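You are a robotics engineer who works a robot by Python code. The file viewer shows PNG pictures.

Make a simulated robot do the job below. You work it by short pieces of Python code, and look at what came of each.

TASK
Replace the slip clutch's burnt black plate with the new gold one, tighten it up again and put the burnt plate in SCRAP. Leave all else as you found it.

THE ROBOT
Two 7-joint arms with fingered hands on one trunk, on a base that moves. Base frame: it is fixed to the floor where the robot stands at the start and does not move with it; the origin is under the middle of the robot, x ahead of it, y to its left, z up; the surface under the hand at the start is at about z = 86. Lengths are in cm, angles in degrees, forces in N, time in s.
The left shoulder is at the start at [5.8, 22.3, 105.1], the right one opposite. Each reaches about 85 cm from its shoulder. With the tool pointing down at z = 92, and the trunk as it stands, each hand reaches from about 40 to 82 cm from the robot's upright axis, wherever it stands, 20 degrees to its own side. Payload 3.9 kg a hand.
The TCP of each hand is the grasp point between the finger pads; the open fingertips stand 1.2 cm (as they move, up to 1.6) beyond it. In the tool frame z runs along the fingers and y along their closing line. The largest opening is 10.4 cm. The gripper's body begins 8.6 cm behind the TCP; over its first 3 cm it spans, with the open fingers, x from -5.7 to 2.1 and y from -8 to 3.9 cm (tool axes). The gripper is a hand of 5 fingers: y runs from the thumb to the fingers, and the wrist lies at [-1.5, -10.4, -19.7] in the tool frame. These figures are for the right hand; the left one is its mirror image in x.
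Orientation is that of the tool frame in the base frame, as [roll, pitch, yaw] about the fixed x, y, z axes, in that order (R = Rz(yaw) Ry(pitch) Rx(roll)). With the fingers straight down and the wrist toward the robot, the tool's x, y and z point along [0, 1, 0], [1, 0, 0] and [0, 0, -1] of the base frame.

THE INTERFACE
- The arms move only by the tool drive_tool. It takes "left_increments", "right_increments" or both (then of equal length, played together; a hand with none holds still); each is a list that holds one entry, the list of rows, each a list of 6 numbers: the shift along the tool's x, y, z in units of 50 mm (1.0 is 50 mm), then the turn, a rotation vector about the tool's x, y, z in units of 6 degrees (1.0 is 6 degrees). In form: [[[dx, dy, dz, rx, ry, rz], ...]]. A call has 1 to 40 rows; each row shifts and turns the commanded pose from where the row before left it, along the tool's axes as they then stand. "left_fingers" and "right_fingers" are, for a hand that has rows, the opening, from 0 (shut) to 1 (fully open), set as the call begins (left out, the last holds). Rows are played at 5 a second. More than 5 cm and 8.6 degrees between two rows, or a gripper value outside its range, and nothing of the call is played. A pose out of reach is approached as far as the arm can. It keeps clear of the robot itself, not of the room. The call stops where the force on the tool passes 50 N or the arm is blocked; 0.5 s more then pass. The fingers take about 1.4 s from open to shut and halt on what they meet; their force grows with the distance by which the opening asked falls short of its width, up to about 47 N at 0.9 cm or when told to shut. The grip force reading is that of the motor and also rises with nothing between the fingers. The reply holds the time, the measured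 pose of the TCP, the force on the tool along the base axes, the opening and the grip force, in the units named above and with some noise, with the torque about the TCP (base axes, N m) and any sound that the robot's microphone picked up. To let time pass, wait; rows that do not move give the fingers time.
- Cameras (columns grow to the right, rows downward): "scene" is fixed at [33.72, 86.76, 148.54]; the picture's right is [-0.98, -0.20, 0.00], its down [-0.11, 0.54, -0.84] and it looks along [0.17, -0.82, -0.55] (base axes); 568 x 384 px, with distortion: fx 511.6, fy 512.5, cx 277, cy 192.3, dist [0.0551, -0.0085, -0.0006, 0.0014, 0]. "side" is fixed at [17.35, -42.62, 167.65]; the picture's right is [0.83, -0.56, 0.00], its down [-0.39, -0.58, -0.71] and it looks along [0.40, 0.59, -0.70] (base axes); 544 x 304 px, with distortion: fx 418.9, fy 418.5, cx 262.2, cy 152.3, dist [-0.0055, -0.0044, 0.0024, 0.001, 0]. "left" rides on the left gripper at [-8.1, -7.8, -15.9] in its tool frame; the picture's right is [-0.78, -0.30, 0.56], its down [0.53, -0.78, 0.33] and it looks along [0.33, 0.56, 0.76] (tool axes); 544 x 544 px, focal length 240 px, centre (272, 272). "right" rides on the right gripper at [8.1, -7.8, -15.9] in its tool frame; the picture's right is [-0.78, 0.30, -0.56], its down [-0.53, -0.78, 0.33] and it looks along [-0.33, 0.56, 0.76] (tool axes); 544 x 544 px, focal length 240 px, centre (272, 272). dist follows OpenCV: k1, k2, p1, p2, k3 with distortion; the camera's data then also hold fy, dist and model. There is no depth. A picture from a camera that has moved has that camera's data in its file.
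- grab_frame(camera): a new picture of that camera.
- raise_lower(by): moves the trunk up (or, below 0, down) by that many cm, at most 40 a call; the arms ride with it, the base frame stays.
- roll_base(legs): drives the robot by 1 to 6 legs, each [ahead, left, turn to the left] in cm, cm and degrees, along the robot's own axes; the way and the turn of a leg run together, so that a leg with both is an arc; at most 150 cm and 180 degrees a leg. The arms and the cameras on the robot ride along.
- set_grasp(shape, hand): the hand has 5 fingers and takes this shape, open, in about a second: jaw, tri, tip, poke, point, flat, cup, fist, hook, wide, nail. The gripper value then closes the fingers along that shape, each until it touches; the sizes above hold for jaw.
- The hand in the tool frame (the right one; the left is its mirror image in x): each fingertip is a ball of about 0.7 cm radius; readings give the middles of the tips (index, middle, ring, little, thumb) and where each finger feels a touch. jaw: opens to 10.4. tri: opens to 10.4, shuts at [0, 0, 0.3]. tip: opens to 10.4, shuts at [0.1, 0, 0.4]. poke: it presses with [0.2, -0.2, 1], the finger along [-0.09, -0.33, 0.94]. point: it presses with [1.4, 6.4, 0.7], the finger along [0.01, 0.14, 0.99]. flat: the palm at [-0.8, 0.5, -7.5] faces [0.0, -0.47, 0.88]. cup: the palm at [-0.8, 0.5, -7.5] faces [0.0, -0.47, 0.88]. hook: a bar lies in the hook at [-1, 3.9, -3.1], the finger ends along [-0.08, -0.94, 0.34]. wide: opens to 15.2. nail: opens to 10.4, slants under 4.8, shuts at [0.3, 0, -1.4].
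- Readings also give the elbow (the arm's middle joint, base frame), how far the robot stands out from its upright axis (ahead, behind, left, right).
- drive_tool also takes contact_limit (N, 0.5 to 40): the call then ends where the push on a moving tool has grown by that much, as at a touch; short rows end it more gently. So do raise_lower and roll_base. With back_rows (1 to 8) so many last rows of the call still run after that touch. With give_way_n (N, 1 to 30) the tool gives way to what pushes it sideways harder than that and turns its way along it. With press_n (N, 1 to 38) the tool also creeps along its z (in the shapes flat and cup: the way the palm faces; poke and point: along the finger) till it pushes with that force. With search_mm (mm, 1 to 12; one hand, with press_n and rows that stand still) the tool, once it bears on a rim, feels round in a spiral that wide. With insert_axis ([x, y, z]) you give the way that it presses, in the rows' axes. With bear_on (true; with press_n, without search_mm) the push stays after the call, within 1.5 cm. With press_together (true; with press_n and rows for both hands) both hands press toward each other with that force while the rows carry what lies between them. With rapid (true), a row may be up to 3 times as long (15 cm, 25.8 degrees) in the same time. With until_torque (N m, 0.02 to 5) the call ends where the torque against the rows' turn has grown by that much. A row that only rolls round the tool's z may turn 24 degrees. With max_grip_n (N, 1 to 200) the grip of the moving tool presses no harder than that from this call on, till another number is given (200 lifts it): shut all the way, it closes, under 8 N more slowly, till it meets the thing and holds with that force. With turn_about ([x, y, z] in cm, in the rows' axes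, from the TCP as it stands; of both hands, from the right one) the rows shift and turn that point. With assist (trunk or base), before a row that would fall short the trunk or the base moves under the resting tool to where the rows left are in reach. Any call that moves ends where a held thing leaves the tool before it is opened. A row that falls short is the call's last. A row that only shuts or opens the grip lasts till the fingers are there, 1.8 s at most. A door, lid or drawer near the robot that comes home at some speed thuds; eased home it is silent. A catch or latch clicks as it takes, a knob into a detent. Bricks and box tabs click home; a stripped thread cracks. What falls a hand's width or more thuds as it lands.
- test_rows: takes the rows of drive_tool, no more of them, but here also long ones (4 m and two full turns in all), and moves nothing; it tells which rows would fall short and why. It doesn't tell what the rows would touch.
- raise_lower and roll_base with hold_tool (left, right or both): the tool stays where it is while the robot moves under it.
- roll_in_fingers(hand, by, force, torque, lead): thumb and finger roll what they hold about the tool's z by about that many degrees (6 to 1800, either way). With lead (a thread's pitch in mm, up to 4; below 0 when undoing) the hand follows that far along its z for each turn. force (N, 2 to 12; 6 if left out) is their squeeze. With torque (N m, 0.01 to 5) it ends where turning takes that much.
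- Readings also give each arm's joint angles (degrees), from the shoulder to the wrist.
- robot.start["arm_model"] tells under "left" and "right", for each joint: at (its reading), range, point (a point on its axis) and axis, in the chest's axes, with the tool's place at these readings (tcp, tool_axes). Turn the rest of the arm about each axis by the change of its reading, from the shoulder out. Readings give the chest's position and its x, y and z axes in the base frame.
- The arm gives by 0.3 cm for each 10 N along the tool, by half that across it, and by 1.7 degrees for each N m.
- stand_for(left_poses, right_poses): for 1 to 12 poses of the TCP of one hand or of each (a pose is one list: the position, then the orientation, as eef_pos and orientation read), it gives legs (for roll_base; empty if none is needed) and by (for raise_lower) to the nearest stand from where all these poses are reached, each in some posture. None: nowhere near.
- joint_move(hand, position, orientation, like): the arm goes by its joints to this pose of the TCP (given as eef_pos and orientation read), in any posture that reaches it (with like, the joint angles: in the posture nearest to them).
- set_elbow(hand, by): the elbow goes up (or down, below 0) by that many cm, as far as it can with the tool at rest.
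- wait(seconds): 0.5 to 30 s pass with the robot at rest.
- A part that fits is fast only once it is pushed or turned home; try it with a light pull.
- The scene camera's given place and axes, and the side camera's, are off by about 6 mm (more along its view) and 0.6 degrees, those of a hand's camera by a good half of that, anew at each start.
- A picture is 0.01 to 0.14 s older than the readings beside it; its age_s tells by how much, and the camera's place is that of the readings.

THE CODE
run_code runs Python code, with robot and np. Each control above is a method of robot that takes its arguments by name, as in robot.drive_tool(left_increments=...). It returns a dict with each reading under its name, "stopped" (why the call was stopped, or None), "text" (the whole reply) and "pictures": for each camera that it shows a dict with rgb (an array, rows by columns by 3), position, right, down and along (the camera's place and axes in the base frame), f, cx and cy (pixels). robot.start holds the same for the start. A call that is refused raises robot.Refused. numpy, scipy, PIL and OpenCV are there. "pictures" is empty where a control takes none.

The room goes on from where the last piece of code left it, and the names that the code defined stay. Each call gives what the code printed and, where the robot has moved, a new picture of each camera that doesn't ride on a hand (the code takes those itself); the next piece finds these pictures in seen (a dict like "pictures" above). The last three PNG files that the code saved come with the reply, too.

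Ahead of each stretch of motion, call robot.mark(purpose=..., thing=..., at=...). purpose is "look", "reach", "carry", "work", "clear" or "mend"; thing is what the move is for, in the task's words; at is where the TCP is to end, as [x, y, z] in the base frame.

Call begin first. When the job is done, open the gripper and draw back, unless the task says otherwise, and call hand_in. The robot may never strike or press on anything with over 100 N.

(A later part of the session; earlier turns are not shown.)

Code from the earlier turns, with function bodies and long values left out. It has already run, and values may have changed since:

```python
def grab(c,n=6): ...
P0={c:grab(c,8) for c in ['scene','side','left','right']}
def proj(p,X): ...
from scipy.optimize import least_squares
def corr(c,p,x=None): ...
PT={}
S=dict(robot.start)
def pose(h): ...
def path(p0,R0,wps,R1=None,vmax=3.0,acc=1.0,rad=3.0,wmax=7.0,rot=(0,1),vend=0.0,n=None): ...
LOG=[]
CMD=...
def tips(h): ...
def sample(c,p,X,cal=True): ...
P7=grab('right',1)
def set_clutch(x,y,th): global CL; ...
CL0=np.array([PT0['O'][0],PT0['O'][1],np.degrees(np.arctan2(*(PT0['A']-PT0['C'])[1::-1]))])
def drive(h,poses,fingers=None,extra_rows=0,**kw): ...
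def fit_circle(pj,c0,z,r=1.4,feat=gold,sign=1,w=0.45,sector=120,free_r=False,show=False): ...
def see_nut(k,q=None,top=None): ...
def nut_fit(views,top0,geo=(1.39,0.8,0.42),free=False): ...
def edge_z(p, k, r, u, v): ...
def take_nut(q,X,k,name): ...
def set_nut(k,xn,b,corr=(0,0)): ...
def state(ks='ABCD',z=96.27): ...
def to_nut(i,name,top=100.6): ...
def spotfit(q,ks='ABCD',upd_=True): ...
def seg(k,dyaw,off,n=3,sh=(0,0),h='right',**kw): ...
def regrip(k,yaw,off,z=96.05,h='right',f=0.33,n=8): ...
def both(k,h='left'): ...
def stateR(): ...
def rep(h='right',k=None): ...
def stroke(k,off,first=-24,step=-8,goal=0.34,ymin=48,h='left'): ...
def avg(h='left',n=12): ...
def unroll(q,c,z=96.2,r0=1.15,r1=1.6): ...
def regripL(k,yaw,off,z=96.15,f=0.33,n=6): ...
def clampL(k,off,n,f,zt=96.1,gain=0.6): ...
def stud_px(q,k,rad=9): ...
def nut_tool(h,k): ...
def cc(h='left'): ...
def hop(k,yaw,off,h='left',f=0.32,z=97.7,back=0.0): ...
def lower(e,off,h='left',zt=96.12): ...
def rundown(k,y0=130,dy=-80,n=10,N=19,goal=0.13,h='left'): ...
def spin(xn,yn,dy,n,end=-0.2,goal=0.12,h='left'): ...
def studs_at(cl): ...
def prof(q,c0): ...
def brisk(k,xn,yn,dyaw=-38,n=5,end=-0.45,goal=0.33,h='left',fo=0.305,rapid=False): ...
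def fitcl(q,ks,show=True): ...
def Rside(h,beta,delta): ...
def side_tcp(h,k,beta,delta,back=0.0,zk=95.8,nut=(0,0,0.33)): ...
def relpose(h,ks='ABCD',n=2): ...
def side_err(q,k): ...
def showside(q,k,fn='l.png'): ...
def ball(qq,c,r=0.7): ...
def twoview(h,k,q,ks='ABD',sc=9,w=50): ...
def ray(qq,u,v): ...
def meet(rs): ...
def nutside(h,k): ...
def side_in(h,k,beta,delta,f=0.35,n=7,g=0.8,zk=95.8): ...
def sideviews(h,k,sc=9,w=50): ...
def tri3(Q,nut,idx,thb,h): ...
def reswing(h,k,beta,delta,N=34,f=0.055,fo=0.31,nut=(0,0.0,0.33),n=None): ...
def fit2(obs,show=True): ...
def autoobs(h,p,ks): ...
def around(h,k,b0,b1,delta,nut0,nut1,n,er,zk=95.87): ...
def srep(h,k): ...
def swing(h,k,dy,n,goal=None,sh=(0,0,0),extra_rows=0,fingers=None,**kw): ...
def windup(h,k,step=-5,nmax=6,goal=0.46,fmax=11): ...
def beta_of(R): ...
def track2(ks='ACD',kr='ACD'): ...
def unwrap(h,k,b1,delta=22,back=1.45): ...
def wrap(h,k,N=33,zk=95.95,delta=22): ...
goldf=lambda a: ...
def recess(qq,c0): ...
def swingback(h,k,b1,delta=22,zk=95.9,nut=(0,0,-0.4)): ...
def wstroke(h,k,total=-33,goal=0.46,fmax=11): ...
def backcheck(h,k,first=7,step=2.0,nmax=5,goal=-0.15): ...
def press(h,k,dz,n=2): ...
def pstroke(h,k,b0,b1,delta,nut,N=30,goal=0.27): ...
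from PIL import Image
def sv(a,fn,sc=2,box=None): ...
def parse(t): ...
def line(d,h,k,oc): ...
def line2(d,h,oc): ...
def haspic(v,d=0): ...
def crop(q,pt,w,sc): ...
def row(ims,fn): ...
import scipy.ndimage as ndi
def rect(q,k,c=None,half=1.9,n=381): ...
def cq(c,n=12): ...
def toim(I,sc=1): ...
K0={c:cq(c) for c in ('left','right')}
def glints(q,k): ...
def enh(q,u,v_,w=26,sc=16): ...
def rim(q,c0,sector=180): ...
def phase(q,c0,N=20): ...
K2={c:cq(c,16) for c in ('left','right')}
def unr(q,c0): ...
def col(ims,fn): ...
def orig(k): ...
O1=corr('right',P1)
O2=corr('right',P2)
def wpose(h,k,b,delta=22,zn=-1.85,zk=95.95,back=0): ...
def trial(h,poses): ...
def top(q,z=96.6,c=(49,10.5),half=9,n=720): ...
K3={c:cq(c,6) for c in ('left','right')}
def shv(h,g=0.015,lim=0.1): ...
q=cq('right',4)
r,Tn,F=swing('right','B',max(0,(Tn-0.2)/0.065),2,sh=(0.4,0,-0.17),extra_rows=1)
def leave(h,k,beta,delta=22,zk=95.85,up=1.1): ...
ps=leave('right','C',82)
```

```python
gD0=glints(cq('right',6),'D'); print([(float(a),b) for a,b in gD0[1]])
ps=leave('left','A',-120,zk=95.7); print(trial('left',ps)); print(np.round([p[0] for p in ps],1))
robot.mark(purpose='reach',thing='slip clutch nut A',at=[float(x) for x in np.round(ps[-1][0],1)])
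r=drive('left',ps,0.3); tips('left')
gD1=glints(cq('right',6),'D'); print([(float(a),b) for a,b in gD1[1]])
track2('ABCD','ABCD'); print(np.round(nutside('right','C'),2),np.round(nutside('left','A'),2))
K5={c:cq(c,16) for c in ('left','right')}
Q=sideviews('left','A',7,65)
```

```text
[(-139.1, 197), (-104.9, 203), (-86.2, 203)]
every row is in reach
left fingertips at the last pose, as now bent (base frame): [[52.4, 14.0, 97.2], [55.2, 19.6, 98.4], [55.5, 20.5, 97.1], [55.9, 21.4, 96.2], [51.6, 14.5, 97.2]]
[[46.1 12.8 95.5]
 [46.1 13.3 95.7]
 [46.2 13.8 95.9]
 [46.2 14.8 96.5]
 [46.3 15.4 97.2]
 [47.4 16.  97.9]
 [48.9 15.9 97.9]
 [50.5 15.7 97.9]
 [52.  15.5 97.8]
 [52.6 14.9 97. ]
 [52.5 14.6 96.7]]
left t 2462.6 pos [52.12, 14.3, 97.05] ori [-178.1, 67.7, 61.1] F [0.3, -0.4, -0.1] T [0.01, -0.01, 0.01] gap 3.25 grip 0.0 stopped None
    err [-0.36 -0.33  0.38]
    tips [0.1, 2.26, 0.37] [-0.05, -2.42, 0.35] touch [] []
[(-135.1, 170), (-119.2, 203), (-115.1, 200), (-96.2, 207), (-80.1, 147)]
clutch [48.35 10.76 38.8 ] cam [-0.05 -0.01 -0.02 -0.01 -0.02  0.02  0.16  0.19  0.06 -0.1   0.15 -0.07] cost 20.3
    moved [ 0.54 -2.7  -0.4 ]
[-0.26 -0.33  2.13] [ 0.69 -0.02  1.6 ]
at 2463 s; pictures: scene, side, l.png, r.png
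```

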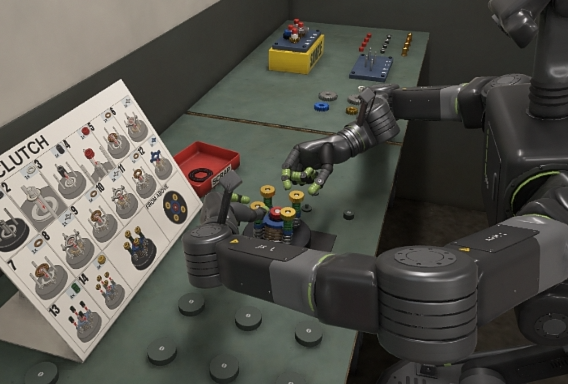

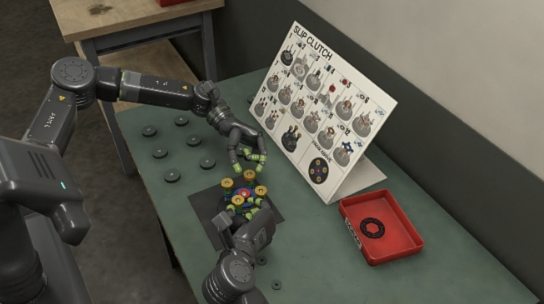

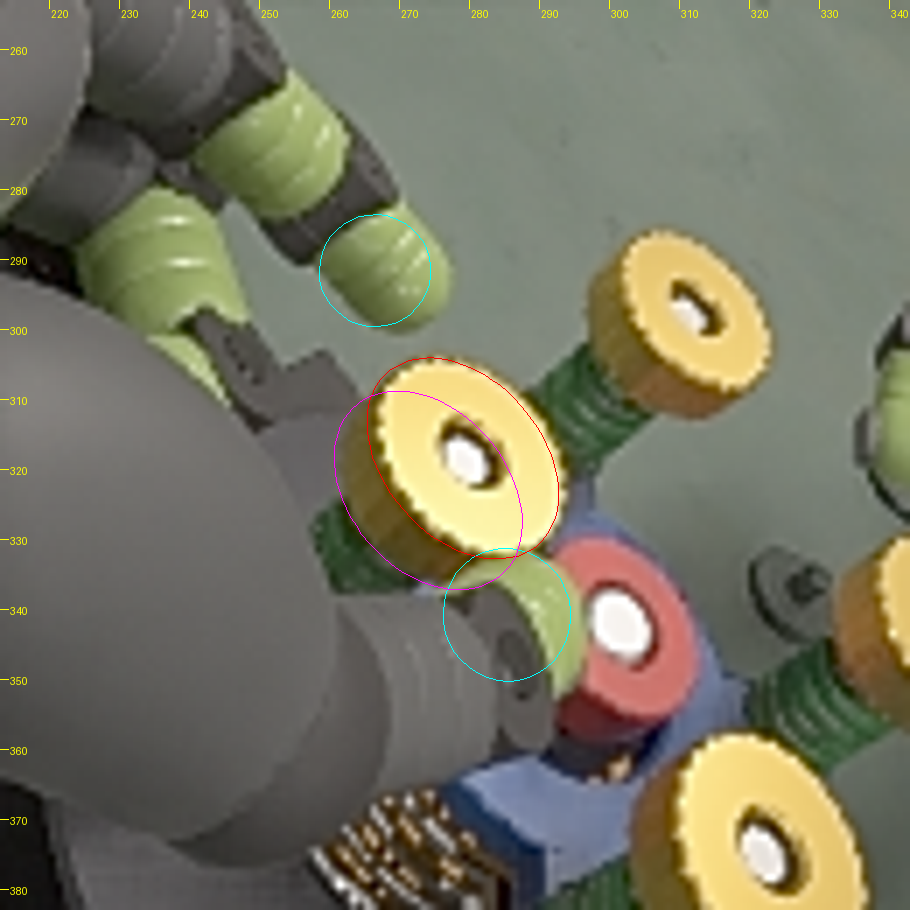

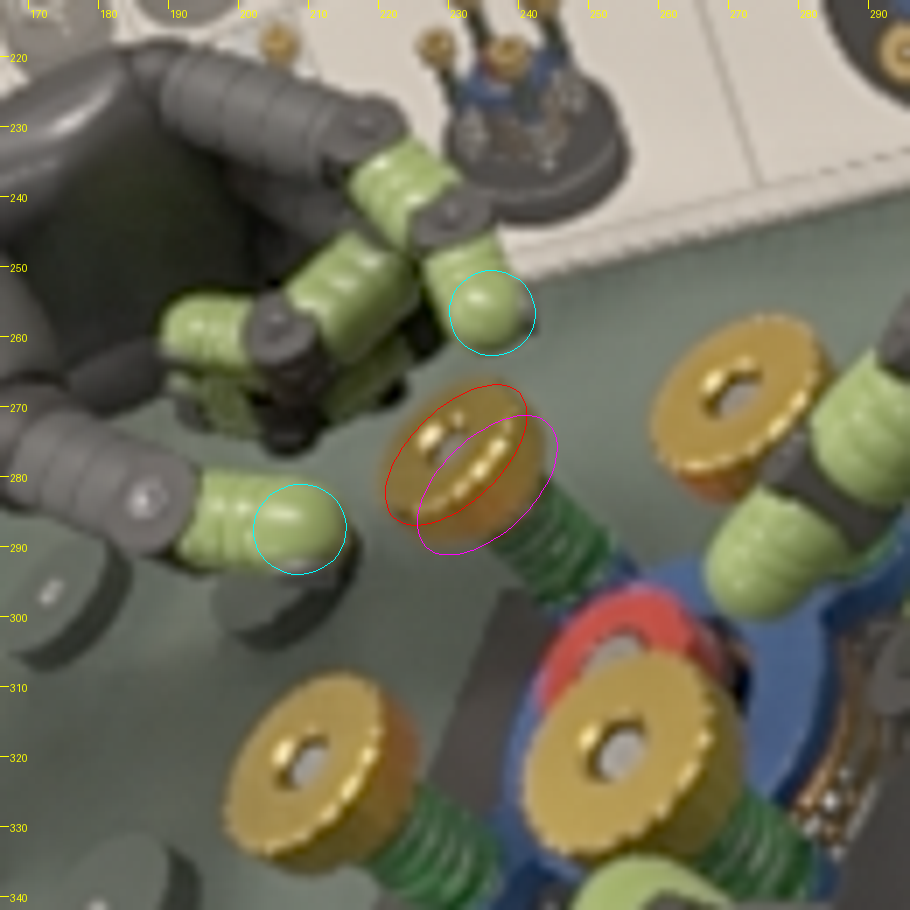

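```python
def nutpose(q,c0):
    # centre of the nut top: fit a blurred disc with hole to the "bright gold" map
    c=np.array(c0[:2],float)
    for it in range(3):
        t=np.radians(np.arange(0,360,4.0)); rr=np.linspace(0.85,1.9,43)
        X=np.stack([c[0]+np.outer(np.cos(t),rr),c[1]+np.outer(np.sin(t),rr),np.full((len(t),len(rr)),96.22)],-1)
        F=sample(None,q,X,False); G=F[...,1]*0.6+F[...,0]*0.4-0.6*F[...,2]
        hi=G[:,:4].mean(1); lo=G[:,-5:].mean(1); W=hi-lo
        E=rr[0]+np.clip((G-lo[:,None])/(W[:,None]+1e-9),0,1).mean(1)*(rr[-1]-rr[0])
        m=(W>0.45*np.percentile(W,80))&(hi>0.7*np.median(hi))
        s=least_squares(lambda x:E[m]-1.36-x[2]-x[0]*np.cos(t[m])-x[1]*np.sin(t[m]),np.zeros(3),loss='soft_l1',f_scale=0.03); c=c+s.x[:2]
    return c,1.36+s.x[2]
def studm(q,c0):
    c,r=nutpose(q,c0); v=c-q['position'][:2]; k=np.linalg.norm(v)/(q['position'][2]-96.22); v/=np.linalg.norm(v); w=np.array([-v[1],v[0]])
    s=np.linspace(-1.6,1.6,161)
    X=np.stack([c[0]+np.add.outer(s*v[0],s*w[0]),c[1]+np.add.outer(s*v[1],s*w[1]),np.full((161,161),96.22)],-1)
    I=sample(None,q,X,False); ss,tt=np.meshgrid(s,s,indexing='ij'); ring=(np.hypot(ss,tt)>0.8)&(np.hypot(ss,tt)<1.1)
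    ratio=np.median(I[...,2][ring])/np.median(I[...,0][ring]); g=I[...,2]-ratio*I[...,0]
    near=np.hypot(ss+0.15*k,tt)<0.6; top=ndi.uniform_filter(g,5)[near].max()
    lab,n=ndi.label((g>0.5*top)&near); i=lab[np.unravel_index(np.argmax(np.where(near,ndi.uniform_filter(g,5),0)),g.shape)]; m=lab==i
    mid=m[:,np.abs(s-tt[m].mean())<0.12]; far=np.mean([s[np.where(cc)[0].max()] for cc in mid.T if cc.any()]); nr=np.mean([s[np.where(cc)[0].min()] for cc in mid.T if cc.any()])
    return dict(c=c,r=r,k=k,cen=ss[m].mean(),far=far,near=nr,lat=tt[m].mean(),I=I[::-1],area=m.sum()*0.02**2)
def table(name,q,pts):
    o=[]
    for k,c0 in pts.items():
        d=studm(q,c0); o.append(toim(d['I']).resize((322,322)))
        print(name,k,'c',np.round(d['c'],2),'r %.2f k %.2f cen %.3f far %.3f near %.3f lat %.2f area %.3f  d(far) %.3f  d(len) %.3f'%(d['r'],d['k'],d['cen'],d['far'],d['near'],d['lat'],d['area'],(0.31-d['far'])/d['k'],(0.31+0.47-(d['far']-d['near']))/d['k']))
    return o
rows_=[table(c,K5[c],{k:PT[k] for k in 'ABCD'}) for c in ('left','right')]
rows_.append(table('O1',O1,{k:orig(k) for k in 'ACD'})+table('O2',O2,{k:orig(k) for k in 'D'}))
table('O2',O2,{k:orig(k) for k in 'AC'})
o=Image.new('RGB',(322*4,322*3))
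for j,rw in enumerate(rows_):
    for i,im in enumerate(rw): o.paste(im,(322*i,322*j))
o.save('a.png')
```

```text
left A c [51.41 13.15] r 1.36 k 1.05 cen -0.175 far 0.098 near -0.448 lat -0.01 area 0.266  d(far) 0.202  d(len) 0.222
left B c [50.81  7.46] r 1.37 k 1.44 cen -0.236 far -0.013 near -0.442 lat 0.01 area 0.218  d(far) 0.225  d(len) 0.244
left C c [45.19  8.11] r 1.38 k 1.46 cen -0.219 far 0.025 near -0.452 lat -0.00 area 0.233  d(far) 0.196  d(len) 0.208
left D c [45.79 13.78] r 1.38 k 1.07 cen -0.152 far 0.120 near -0.422 lat -0.00 area 0.272  d(far) 0.177  d(len) 0.222
right A c [51.59 13.42] r 1.36 k 1.64 cen -0.037 far 0.232 near -0.288 lat -0.01 area 0.233  d(far) 0.048  d(len) 0.158
right B c [51.14  7.95] r 1.42 k 1.36 cen -0.172 far 0.088 near -0.407 lat -0.01 area 0.248  d(far) 0.163  d(len) 0.210
right C c [45.56  8.48] r 1.43 k 1.10 cen -0.155 far 0.138 near -0.440 lat 0.06 area 0.297  d(far) 0.156  d(len) 0.183
right D c [46.07 14.08] r 1.43 k 1.45 cen -0.138 far 0.128 near -0.398 lat 0.01 area 0.256  d(far) 0.125  d(len) 0.174
O1 A c [50.9  16.04] r 1.37 k 0.78 cen -0.131 far 0.150 near -0.408 lat -0.01 area 0.280  d(far) 0.205  d(len) 0.284
O1 C c [44.72 11.  ] r 1.38 k 0.55 cen -0.077 far 0.197 near -0.358 lat -0.02 area 0.276  d(far) 0.207  d(len) 0.410
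O1 D c [45.31 16.6 ] r 1.38 k 0.50 cen -0.083 far 0.203 near -0.368 lat -0.01 area 0.293  d(far) 0.214  d(len) 0.418
O2 D c [45.31 16.58] r 1.37 k 0.65 cen -0.107 far 0.177 near -0.390 lat -0.02 area 0.288  d(far) 0.204  d(len) 0.327
O2 A c [50.92 15.99] r 1.37 k 1.02 cen -0.171 far 0.112 near -0.443 lat -0.00 area 0.273  d(far) 0.195  d(len) 0.221
O2 C c [44.69 11.03] r 1.41 k 0.72 cen -0.060 far 0.193 near -0.313 lat -0.04 area 0.253  d(far) 0.162  d(len) 0.380
at 2463 s; pictures: a.png
```

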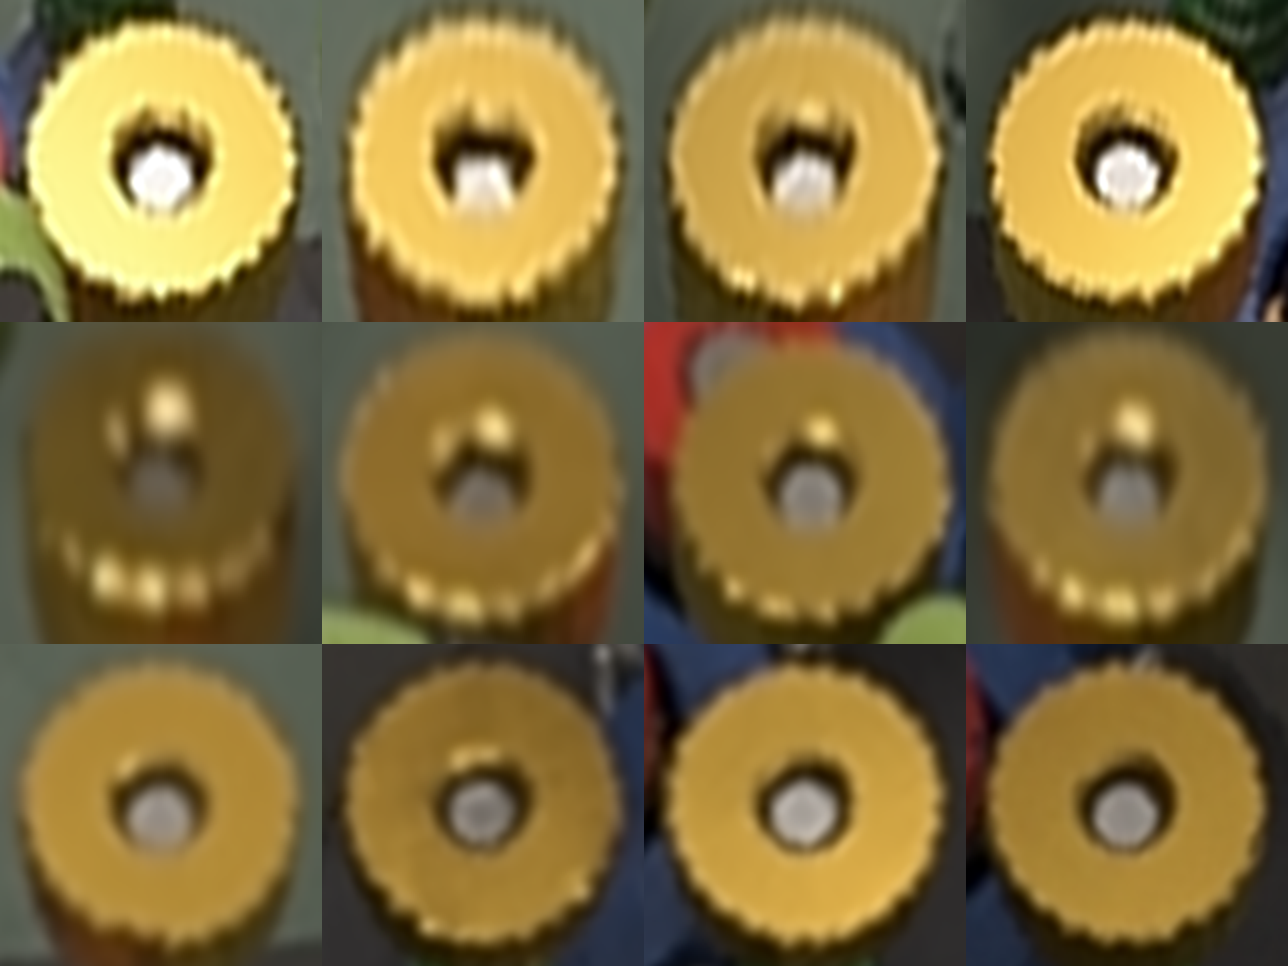

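```python
o=[]
for nm in ['P1','P2','P3','P4','P5','P6','P7','pj','QP0','R_']:
    pp=globals()[nm]; q=corr('right',pp) if nm not in ('QP0','R_') else dict(pp); q['rgb']=pp['rgb']
    im=crop(q,[CL0[0],CL0[1],95],75,3); o.append(im)
W=Image.new('RGB',(450*5,900))
for i,im in enumerate(o): W.paste(im,(450*(i%5),450*(i//5)))
W.save('a.png')
```

```text
at 2463 s; pictures: none, as the robot has not moved
```

View a.png

```text
The path a.png is not an absolute path, it should start with `/`. Maybe you meant /a.png?
```

```python
W.resize((1800,720),Image.LANCZOS).save('early.png')
```

```text
at 2463 s; pictures: early.png
```

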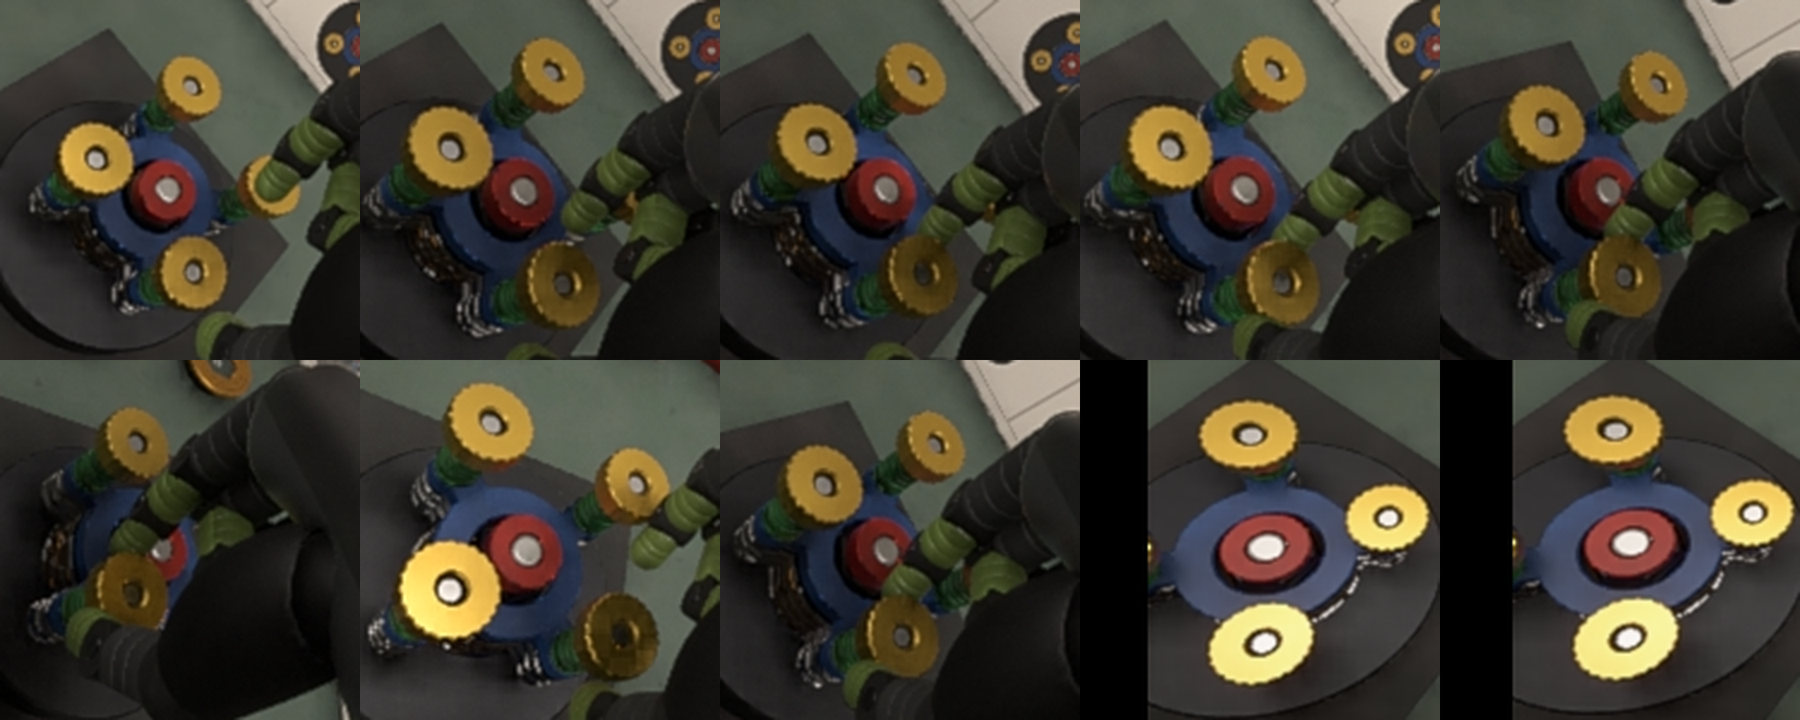

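```python
def qq_(pp,cam='right'):
    q=corr(cam,pp); q['rgb']=pp['rgb']; return q
def seed(q,u,v):
    d=ray(q,u,v) if False else None
O7=qq_(P7)
# seeds from the picture: the crop is centred on the projection of the clutch centre
u0,v0=proj(O7,[CL0[0],CL0[1],95])[0]; u0=int(u0-75); v0=int(v0-75)
def atz(q,u,v,z=96.22):
    d=q['along']+np.array(q['right'])*(u-q['cx'])/q['f']+np.array(q['down'])*(v-q['cy'])/q['f']; t=(z-q['position'][2])/d[2]; return q['position']+t*d
sd={k:atz(O7,u0+(x-360)/2.4,v0+(y-360)/2.4) for k,(x,y) in dict(A=(491,421),B=(636,482),D=(449,590)).items()}
o=table('O7',O7,sd)
for nm in ('P3','P4','P5'):
    table(nm,qq_(globals()[nm]),{k:orig(k) for k in 'AD'})
print('left cam, original'); L0=qq_(P0['left'],'left') if 'rgb' in P0['left'] else None
row(o,'a.png')
for nm,Kx in (('K0',K0),('K2',K2),('K3',K3)):
    table(nm+'R',Kx['right'],{k:np.array(fit_circle(Kx['right'],[51.5,13.3,96] if k=='A' else [45.6,8.1,96],96.22,sector=100,feat=goldf)) for k in 'AC'})
```

```text
O7 A c [50.91 15.97] r 1.38 k 0.72 cen -0.098 far 0.190 near -0.383 lat 0.01 area 0.288  d(far) 0.166  d(len) 0.287
O7 B c [50.38 10.36] r 1.36 k 0.91 cen -0.145 far 0.152 near -0.437 lat -0.03 area 0.305  d(far) 0.174  d(len) 0.211
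O7 D c [45.29 16.53] r 1.37 k 0.40 cen -0.063 far 0.232 near -0.362 lat -0.00 area 0.309  d(far) 0.196  d(len) 0.468
P3 A c [50.99 15.99] r 1.38 k 1.05 cen -0.186 far 0.093 near -0.457 lat -0.01 area 0.278  d(far) 0.206  d(len) 0.218
P3 D c [45.39 16.56] r 1.38 k 0.70 cen -0.104 far 0.177 near -0.397 lat -0.01 area 0.288  d(far) 0.191  d(len) 0.296
P4 A c [50.99 15.98] r 1.38 k 0.99 cen -0.160 far 0.115 near -0.433 lat -0.02 area 0.277  d(far) 0.197  d(len) 0.234
P4 D c [45.36 16.55] r 1.38 k 0.63 cen -0.100 far 0.187 near -0.390 lat -0.01 area 0.301  d(far) 0.196  d(len) 0.324
P5 A c [51.11 15.95] r 1.39 k 1.08 cen -0.193 far 0.088 near -0.473 lat -0.02 area 0.274  d(far) 0.205  d(len) 0.202
P5 D c [45.48 16.52] r 1.39 k 0.73 cen -0.124 far 0.158 near -0.408 lat -0.01 area 0.283  d(far) 0.207  d(len) 0.292
left cam, original
K0R A c [51.68 13.11] r 1.40 k 1.45 cen -0.189 far 0.078 near -0.453 lat -0.02 area 0.258  d(far) 0.160  d(len) 0.172
K0R C c [45.75  7.92] r 1.38 k 1.05 cen -0.181 far 0.102 near -0.483 lat 0.02 area 0.296  d(far) 0.198  d(len) 0.185
K2R A c [51.53 13.38] r 1.40 k 1.46 cen -0.185 far 0.073 near -0.437 lat -0.02 area 0.262  d(far) 0.163  d(len) 0.185
K2R C c [45.56  8.16] r 1.39 k 1.07 cen -0.177 far 0.108 near -0.482 lat 0.03 area 0.304  d(far) 0.189  d(len) 0.178
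K3R A c [51.53 13.39] r 1.41 k 1.46 cen -0.193 far 0.082 near -0.448 lat -0.02 area 0.270  d(far) 0.157  d(len) 0.172
K3R C c [45.55  8.17] r 1.39 k 1.07 cen -0.176 far 0.113 near -0.483 lat 0.01 area 0.305  d(far) 0.185  d(len) 0.172
at 2463 s; pictures: a.png
```

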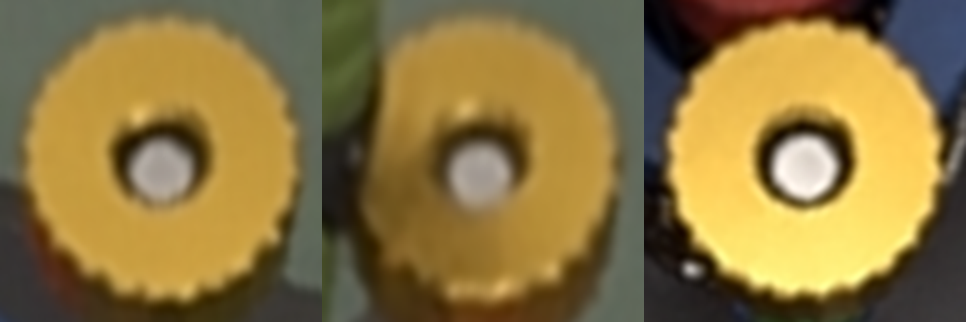

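```python
set_clutch(48.43,10.78,39.1); print({k:np.round(PT[k][:2],2) for k in 'ABCD'})
def enter(h,k,beta,zk,N=40):
    s=1 if h=='right' else -1; er=pose(h)[0]-CMD[h][0]; n0=nutside(h,k); print('nut',np.round(n0,2),'er',np.round(er,2))
    ps=[]
    for nz,w in ((1.2,0.7),(0.3,1),(-0.4,1)):
        t,R=side_tcp(h,k,beta,22,zk=zk,nut=(-0.2*s+(1-w)*(n0[0]+0.2*s),(1-w)*n0[1],nz)); ps.append((t-0.8*er,R))
    r=drive(h,ps,0.3,contact_limit=6); return r
robot.mark(purpose='reach',thing='slip clutch nut C',at=[45.6,10.0,95.3])
r=enter('right','C',81,95.8); print(np.round(nutside('right','C'),2)); tips('right')
if not r['stopped'] and np.linalg.norm(S['right_force'])<3:
    OC=np.array([-0.25,0,-1.9]); Tn,F=wrap('right','C',N=40,zk=95.8)
row([crop(cq('right',4),PT['C'],55,8),crop(cq('left',4),PT['C'],55,8)],'a.png')
```

```text
{'A': array([51.53, 13.3 ]), 'B': array([50.95,  7.68]), 'C': array([45.33,  8.26]), 'D': array([45.91, 13.88])}
nut [-0.26 -0.24  2.15] er [-0.17  0.31  0.08]
right t 2464.3 pos [45.36, 8.7, 95.81] ori [-179.7, -67.7, 80.4] F [-0.1, 0.3, 0.6] T [0.01, 0.04, -0.01] gap 3.45 grip 0.1 stopped None
    err [-0.17  0.25  0.04]
[-0.18  0.04 -0.41]
    tips [-0.03, 2.29, 0.35] [0.05, -2.4, 0.32] touch [] []
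    nut before [-0.18  0.04 -0.41]
right t 2465.5 pos [45.54, 9.85, 95.48] ori [-179.7, -67.7, 80.3] F [2.3, -2.5, 1.0] T [0.06, 0.01, 0.03] gap 1.8 grip 9.4 stopped None
    err [-0.15  0.11  0.16]
right t 2466.4 pos [45.56, 9.98, 95.44] ori [-179.5, -67.7, 80.3] F [4.8, -2.4, 0.6] T [0.05, -0.05, 0.24] gap 1.33 grip 40.2 stopped None
    err [-0.15  0.1   0.17]
  >> beta 80.8 Tnut 0.15 Ftool [-0.   5.1 -1.7] g 40.2 tips [0.3, 0.62, 0.03] [0.23, -0.85, 0.1] touch [[0.2, 0.98, -0.75], [-0.73, 0.72, -3.16], -, -, [0.11, -0.99, -1.08]] nut [-0.33  0.04 -1.74]
at 2466 s; pictures: scene, side, a.png
```

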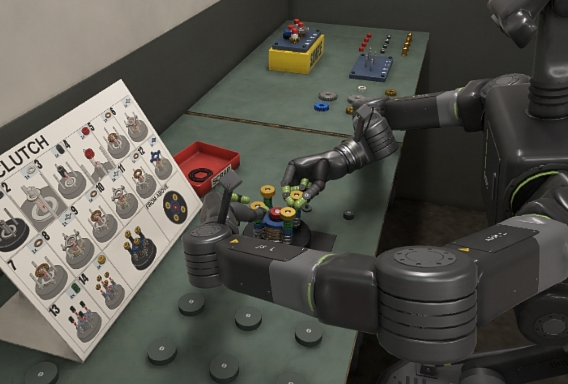

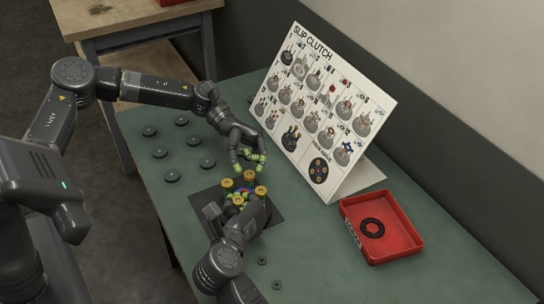

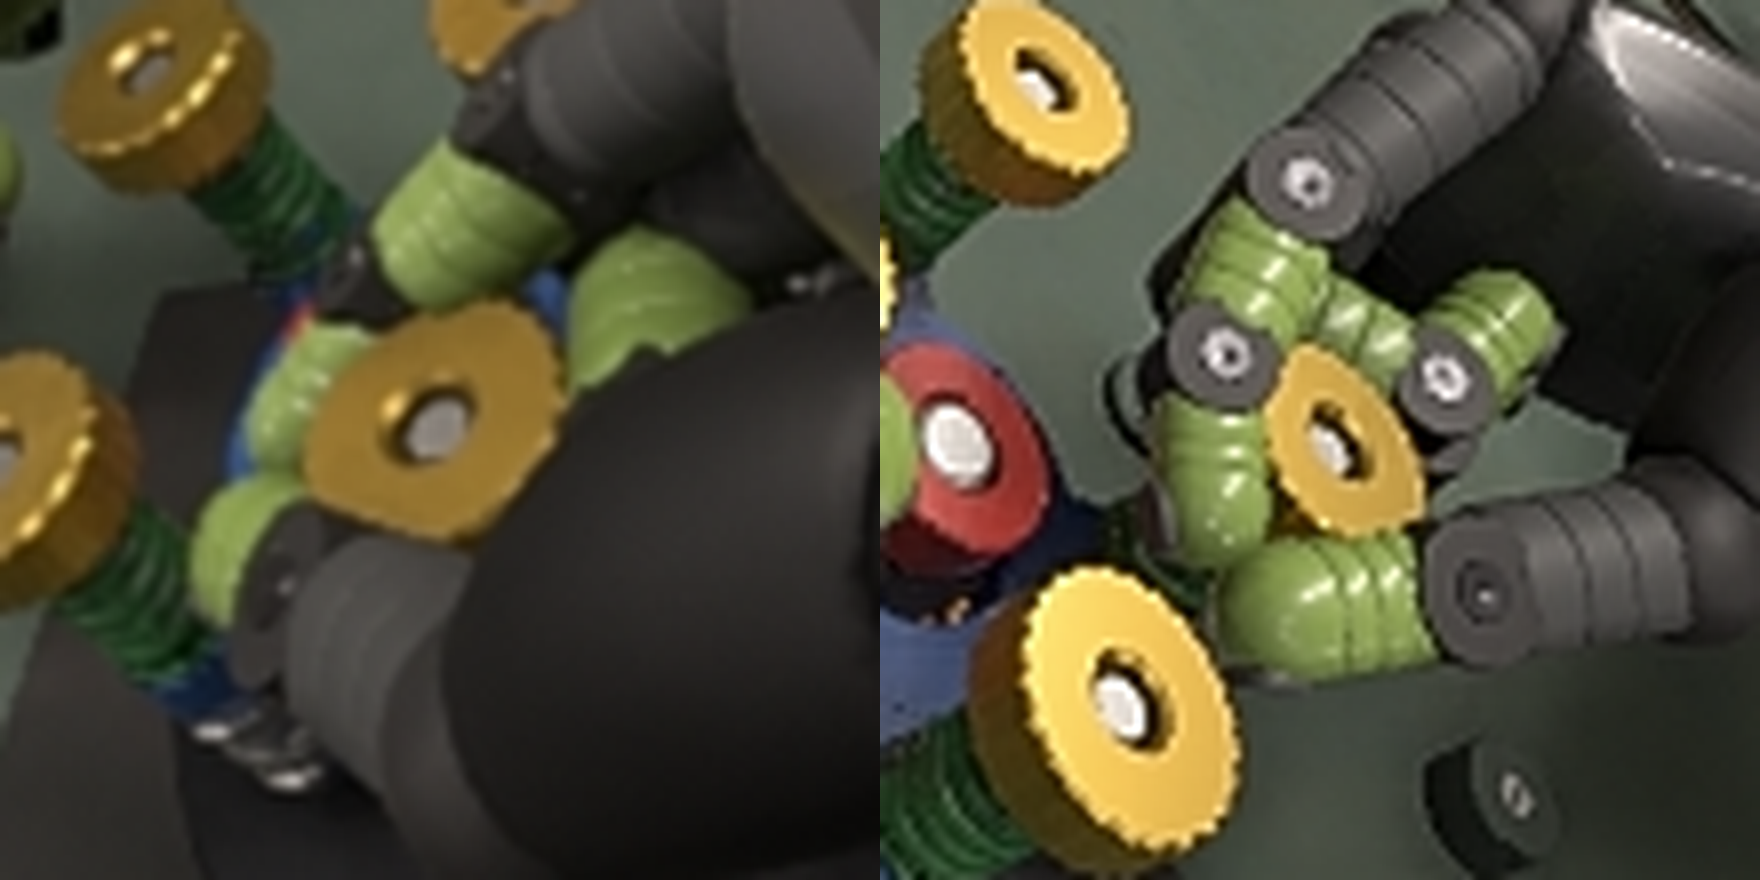

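```python
robot.mark(purpose='reach',thing='slip clutch nut A',at=[50.7,11.8,95.3])
r=enter('left','A',-120,95.75); print(np.round(nutside('left','A'),2)); tips('left')
if not r['stopped'] and np.linalg.norm(S['left_force'])<3:
    OC=np.array([0.25,0,-1.9]); Tn,F=wrap('left','A',N=40,zk=95.72)
row([crop(cq('right',4),PT['A'],45,9),crop(cq('left',4),PT['A'],45,9)],'a.png')
```

```text
nut [ 0.71 -0.01  1.53] er [-0.34 -0.35  0.37]
left t 2467.7 pos [51.22, 12.83, 95.68] ori [-178.2, 67.7, 60.8] F [-0.3, -0.9, -0.8] T [-0.01, 0.0, 0.01] gap 3.25 grip 0.1 stopped None
    err [-0.36 -0.37  0.19]
[ 0.1   0.03 -0.57]
    tips [0.1, 2.26, 0.37] [-0.05, -2.42, 0.35] touch [] []
    nut before [ 0.1   0.03 -0.57]
left t 2468.9 pos [50.81, 11.96, 95.42] ori [-178.2, 67.6, 60.8] F [3.0, 2.4, 0.7] T [-0.01, 0.03, -0.05] gap 1.7 grip 10.2 stopped None
    err [-0.11 -0.13  0.27]
left t 2469.8 pos [50.76, 11.81, 95.26] ori [-178.7, 67.6, 60.6] F [3.2, 2.3, 0.1] T [0.01, -0.09, -0.02] gap 1.37 grip 39.8 stopped None
    err [-0.09 -0.16  0.16]
  >> beta -120.8 Tnut 0.01 Ftool [ 1.3  1.6 -3.4] g 39.8 tips [-0.31, 0.43, 0.0] [-0.26, -0.86, 0.11] touch [[-0.16, 1.27, -1.38], [0.68, 0.71, -3.09], -, -, [-0.16, -1.09, -1.35]] nut [ 0.14 -0.1  -1.76]
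at 2470 s; pictures: scene, side, a.png
```

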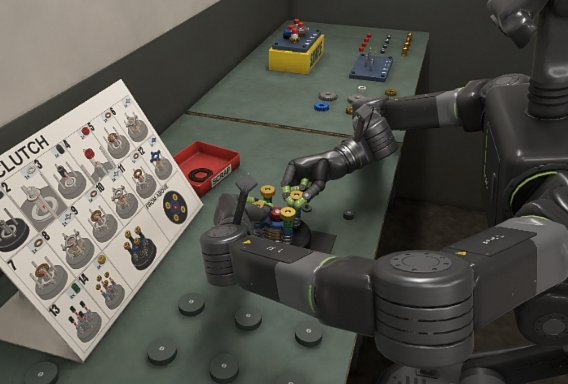

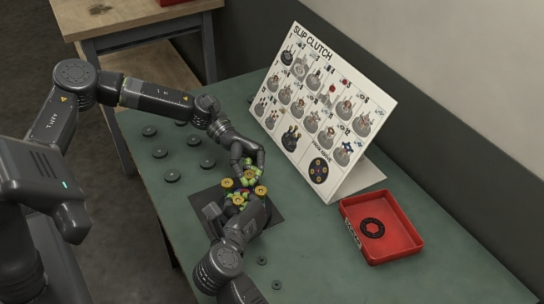

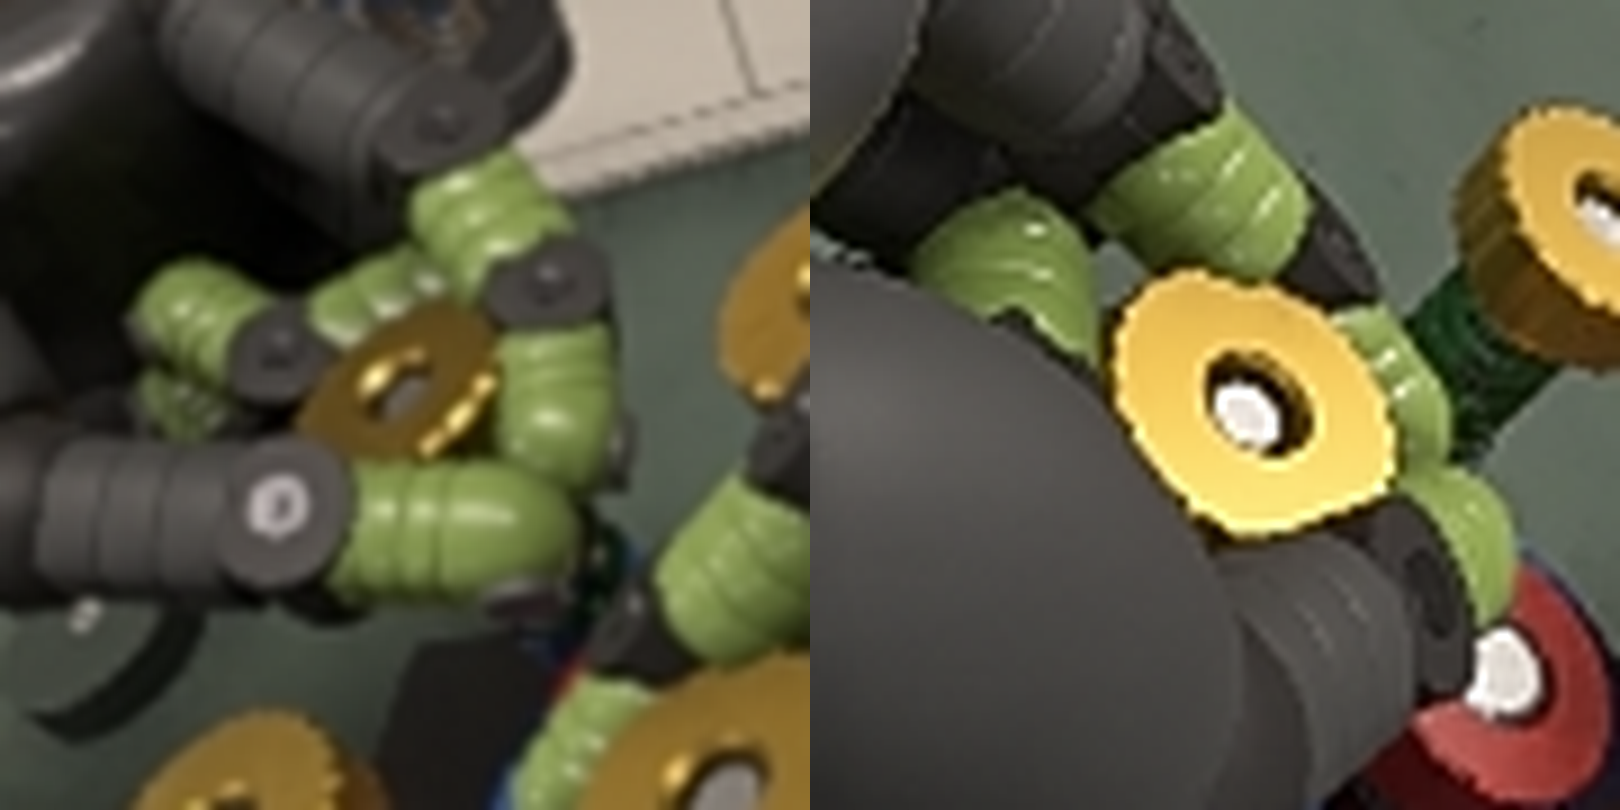

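```python
OC=np.array([-0.25,0,-1.85])
robot.mark(purpose='work',thing='slip clutch nut C: tighten',at=[45.8,9.95,95.4])
Tn=0.15
for i in range(6):
    r,Tn,F=swing('right','C',-3.5 if Tn<0.28 else -2,1,sh=shv('right',0.018,0.12),extra_rows=1)
    if r['stopped'] or Tn>0.46 or np.linalg.norm(F)>11: break
if Tn>0.4:
    robot.mark(purpose='work',thing='slip clutch nut C: check that it holds',at=[45.5,10.0,95.4])
    for st in (Tn/0.07,2.5,2.5):
        r,Tn,F=swing('right','C',st,2 if st>6 else 1,sh=shv('right',0.012,0.08),extra_rows=2)
        if Tn<-0.17: break
```

```text
right t 2471.6 pos [45.56, 10.3, 95.45] ori [177.6, -68.2, 83.2] F [2.6, 6.2, 1.3] T [-0.12, -0.08, 0.13] gap 1.33 grip 40.5 stopped stopped in row 2 (right hand): the arm was blocked (forearm on something outside); the commanded pose is now the measured one
    ['the right forearm leant on something, up to 68 N', 'hardest press of base, trunk or arm so far: 64 N', 'stops so far: 1']
  >> beta 80.6 Tnut 0.10 Ftool [3.6 1.6 5.6] g 40.5 tips [0.23, 0.55, -0.04] [0.17, -0.77, 0.06] touch [[0.3, 0.99, -0.78], [-0.69, 0.64, -3.18], -, -, [0.25, -0.86, -1.05]] nut [-0.44  0.09 -2.04]
at 2472 s; hardest press of base, trunk or arm so far: 64 N; pictures: scene, side
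```

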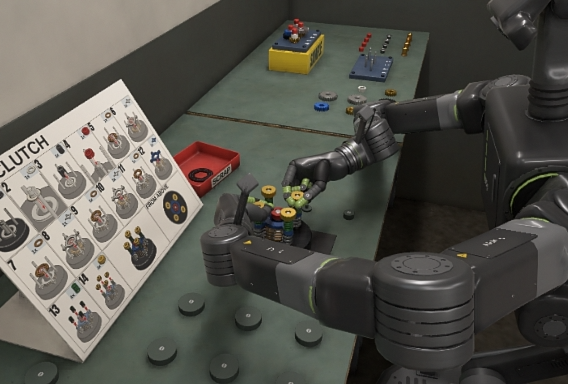

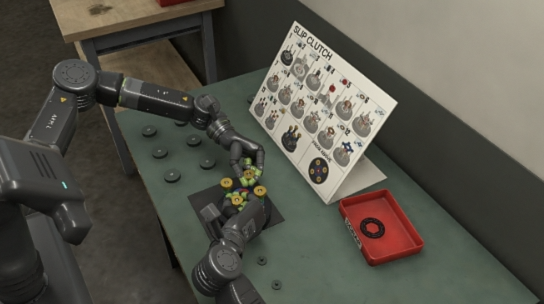

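```python
print(LOG[-1])
for t in LOG[-12:]:
    d=parse(t); print(d['clock'],d['right_elbow'],d['right_joint angles'],d['chest position'])
sv(grab('scene',6)['rgb'],'s.png',3); sv(grab('side',6)['rgb'],'d.png',3); sv(grab('left',3)['rgb'],'l.png',2)
```

```text
clock: 2471.6
left_eef_pos: [50.67, 11.77, 95.24]
left_orientation: [-179.0, 67.4, 60.2]
left_force: [-0.7, -0.1, 0.3]
left_torque: [-0.02, -0.14, -0.06]
left_finger_gap: 1.34
left_grasp_force: 40.1
left_shape: tip
left_fingertips: [[-0.3, 0.31, 0.02], [0.74, 0.06, -5.83], [2.51, -0.39, -6.49], [3.71, -0.5, -7.09], [-0.26, -0.86, 0.11]]
left_touch: [[-0.21, 1.3, -1.39], [0.71, 0.71, -3.11], -, -, [-0.2, -1.25, -1.23]]
left_joint angles: [120.4, 52.4, -126.0, 92.2, 5.7, 45.2, 156.5]
left_elbow: [26.39, 47.15, 111.31]
right_eef_pos: [45.56, 10.3, 95.45]
right_orientation: [177.6, -68.2, 83.2]
right_force: [2.6, 6.2, 1.3]
right_torque: [-0.12, -0.08, 0.13]
right_finger_gap: 1.33
right_grasp_force: 40.5
right_shape: tip
right_fingertips: [[0.23, 0.55, -0.04], [-0.91, -0.09, -5.99], [-2.52, -0.47, -6.47], [-3.77, -0.48, -7.02], [0.17, -0.77, 0.06]]
right_touch: [[0.3, 0.99, -0.78], [-0.69, 0.64, -3.18], -, -, [0.25, -0.86, -1.05]]
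right_joint angles: [73.2, 27.6, -71.4, 129.7, -165.0, 63.8, -45.6]
right_elbow: [32.86, -35.86, 92.11]
right joints allow a turn about the tool's z of: [300.0, 0.0]
the right forearm leant on something, up to 68 N
trunk travel left (down, up): [-17.6, 21.6]
robot x, y, heading: [-0.03, 0.05, 0.0]
stands out: [58.9, 42.4, 55.3, 42.5]
chest position: [2.08, 0.34, 105.57]
chest axes: [[0.9853, -0.0006, -0.1711], [0.0002, 1.0, -0.0023], [0.1711, 0.0022, 0.9852]]
hardest press of base, trunk or arm so far: 64 N
stops so far: 1
stopped in row 2 (right hand): the arm was blocked (forearm on something outside); the commanded pose is now the measured one
2453.6 [34.2, -38.14, 99.8] [89.6, 31.7, -81.9, 94.0, -56.9, 28.0, -148.3] [1.98, 0.09, 105.43]
2454.5 [34.08, -38.58, 101.64] [92.7, 32.8, -86.4, 96.8, -60.8, 22.4, -141.4] [1.93, 0.04, 105.43]
2455.2 [34.5, -37.62, 99.89] [89.6, 31.5, -81.6, 93.7, -57.0, 29.1, -147.9] [2.02, 0.07, 105.45]
2459.2 [31.63, -39.87, 95.13] [77.7, 35.9, -70.8, 133.2, -156.7, 60.2, -45.4] [1.99, 0.23, 105.42]
2462.6 [31.49, -40.05, 95.36] [77.1, 36.0, -71.0, 133.3, -157.3, 60.0, -45.3] [1.99, 0.22, 105.77]
2464.3 [32.53, -37.38, 93.77] [75.3, 30.7, -72.4, 131.3, -162.8, 63.4, -43.7] [1.99, 0.23, 105.77]
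2465.5 [33.02, -36.15, 93.42] [75.1, 28.3, -73.0, 129.8, -163.9, 64.1, -43.6] [2.04, 0.2, 105.77]
2466.4 [33.46, -35.84, 93.17] [75.1, 27.9, -73.1, 129.3, -164.0, 64.0, -43.7] [2.08, 0.15, 105.64]
2467.7 [33.0, -36.13, 93.5] [75.1, 27.9, -73.1, 129.3, -164.0, 63.9, -43.7] [2.08, 0.14, 105.64]
2468.9 [33.31, -35.97, 93.52] [75.1, 27.9, -73.1, 129.5, -164.0, 64.0, -43.7] [2.11, 0.17, 105.65]
2469.8 [33.31, -35.97, 93.52] [75.1, 27.9, -73.1, 129.5, -164.1, 64.0, -43.7] [2.1, 0.16, 105.65]
2471.6 [32.86, -35.86, 92.11] [73.2, 27.6, -71.4, 129.7, -165.0, 63.8, -45.6] [2.08, 0.34, 105.57]
at 2472 s; hardest press of base, trunk or arm so far: 64 N; pictures: s.png, d.png, l.png
```

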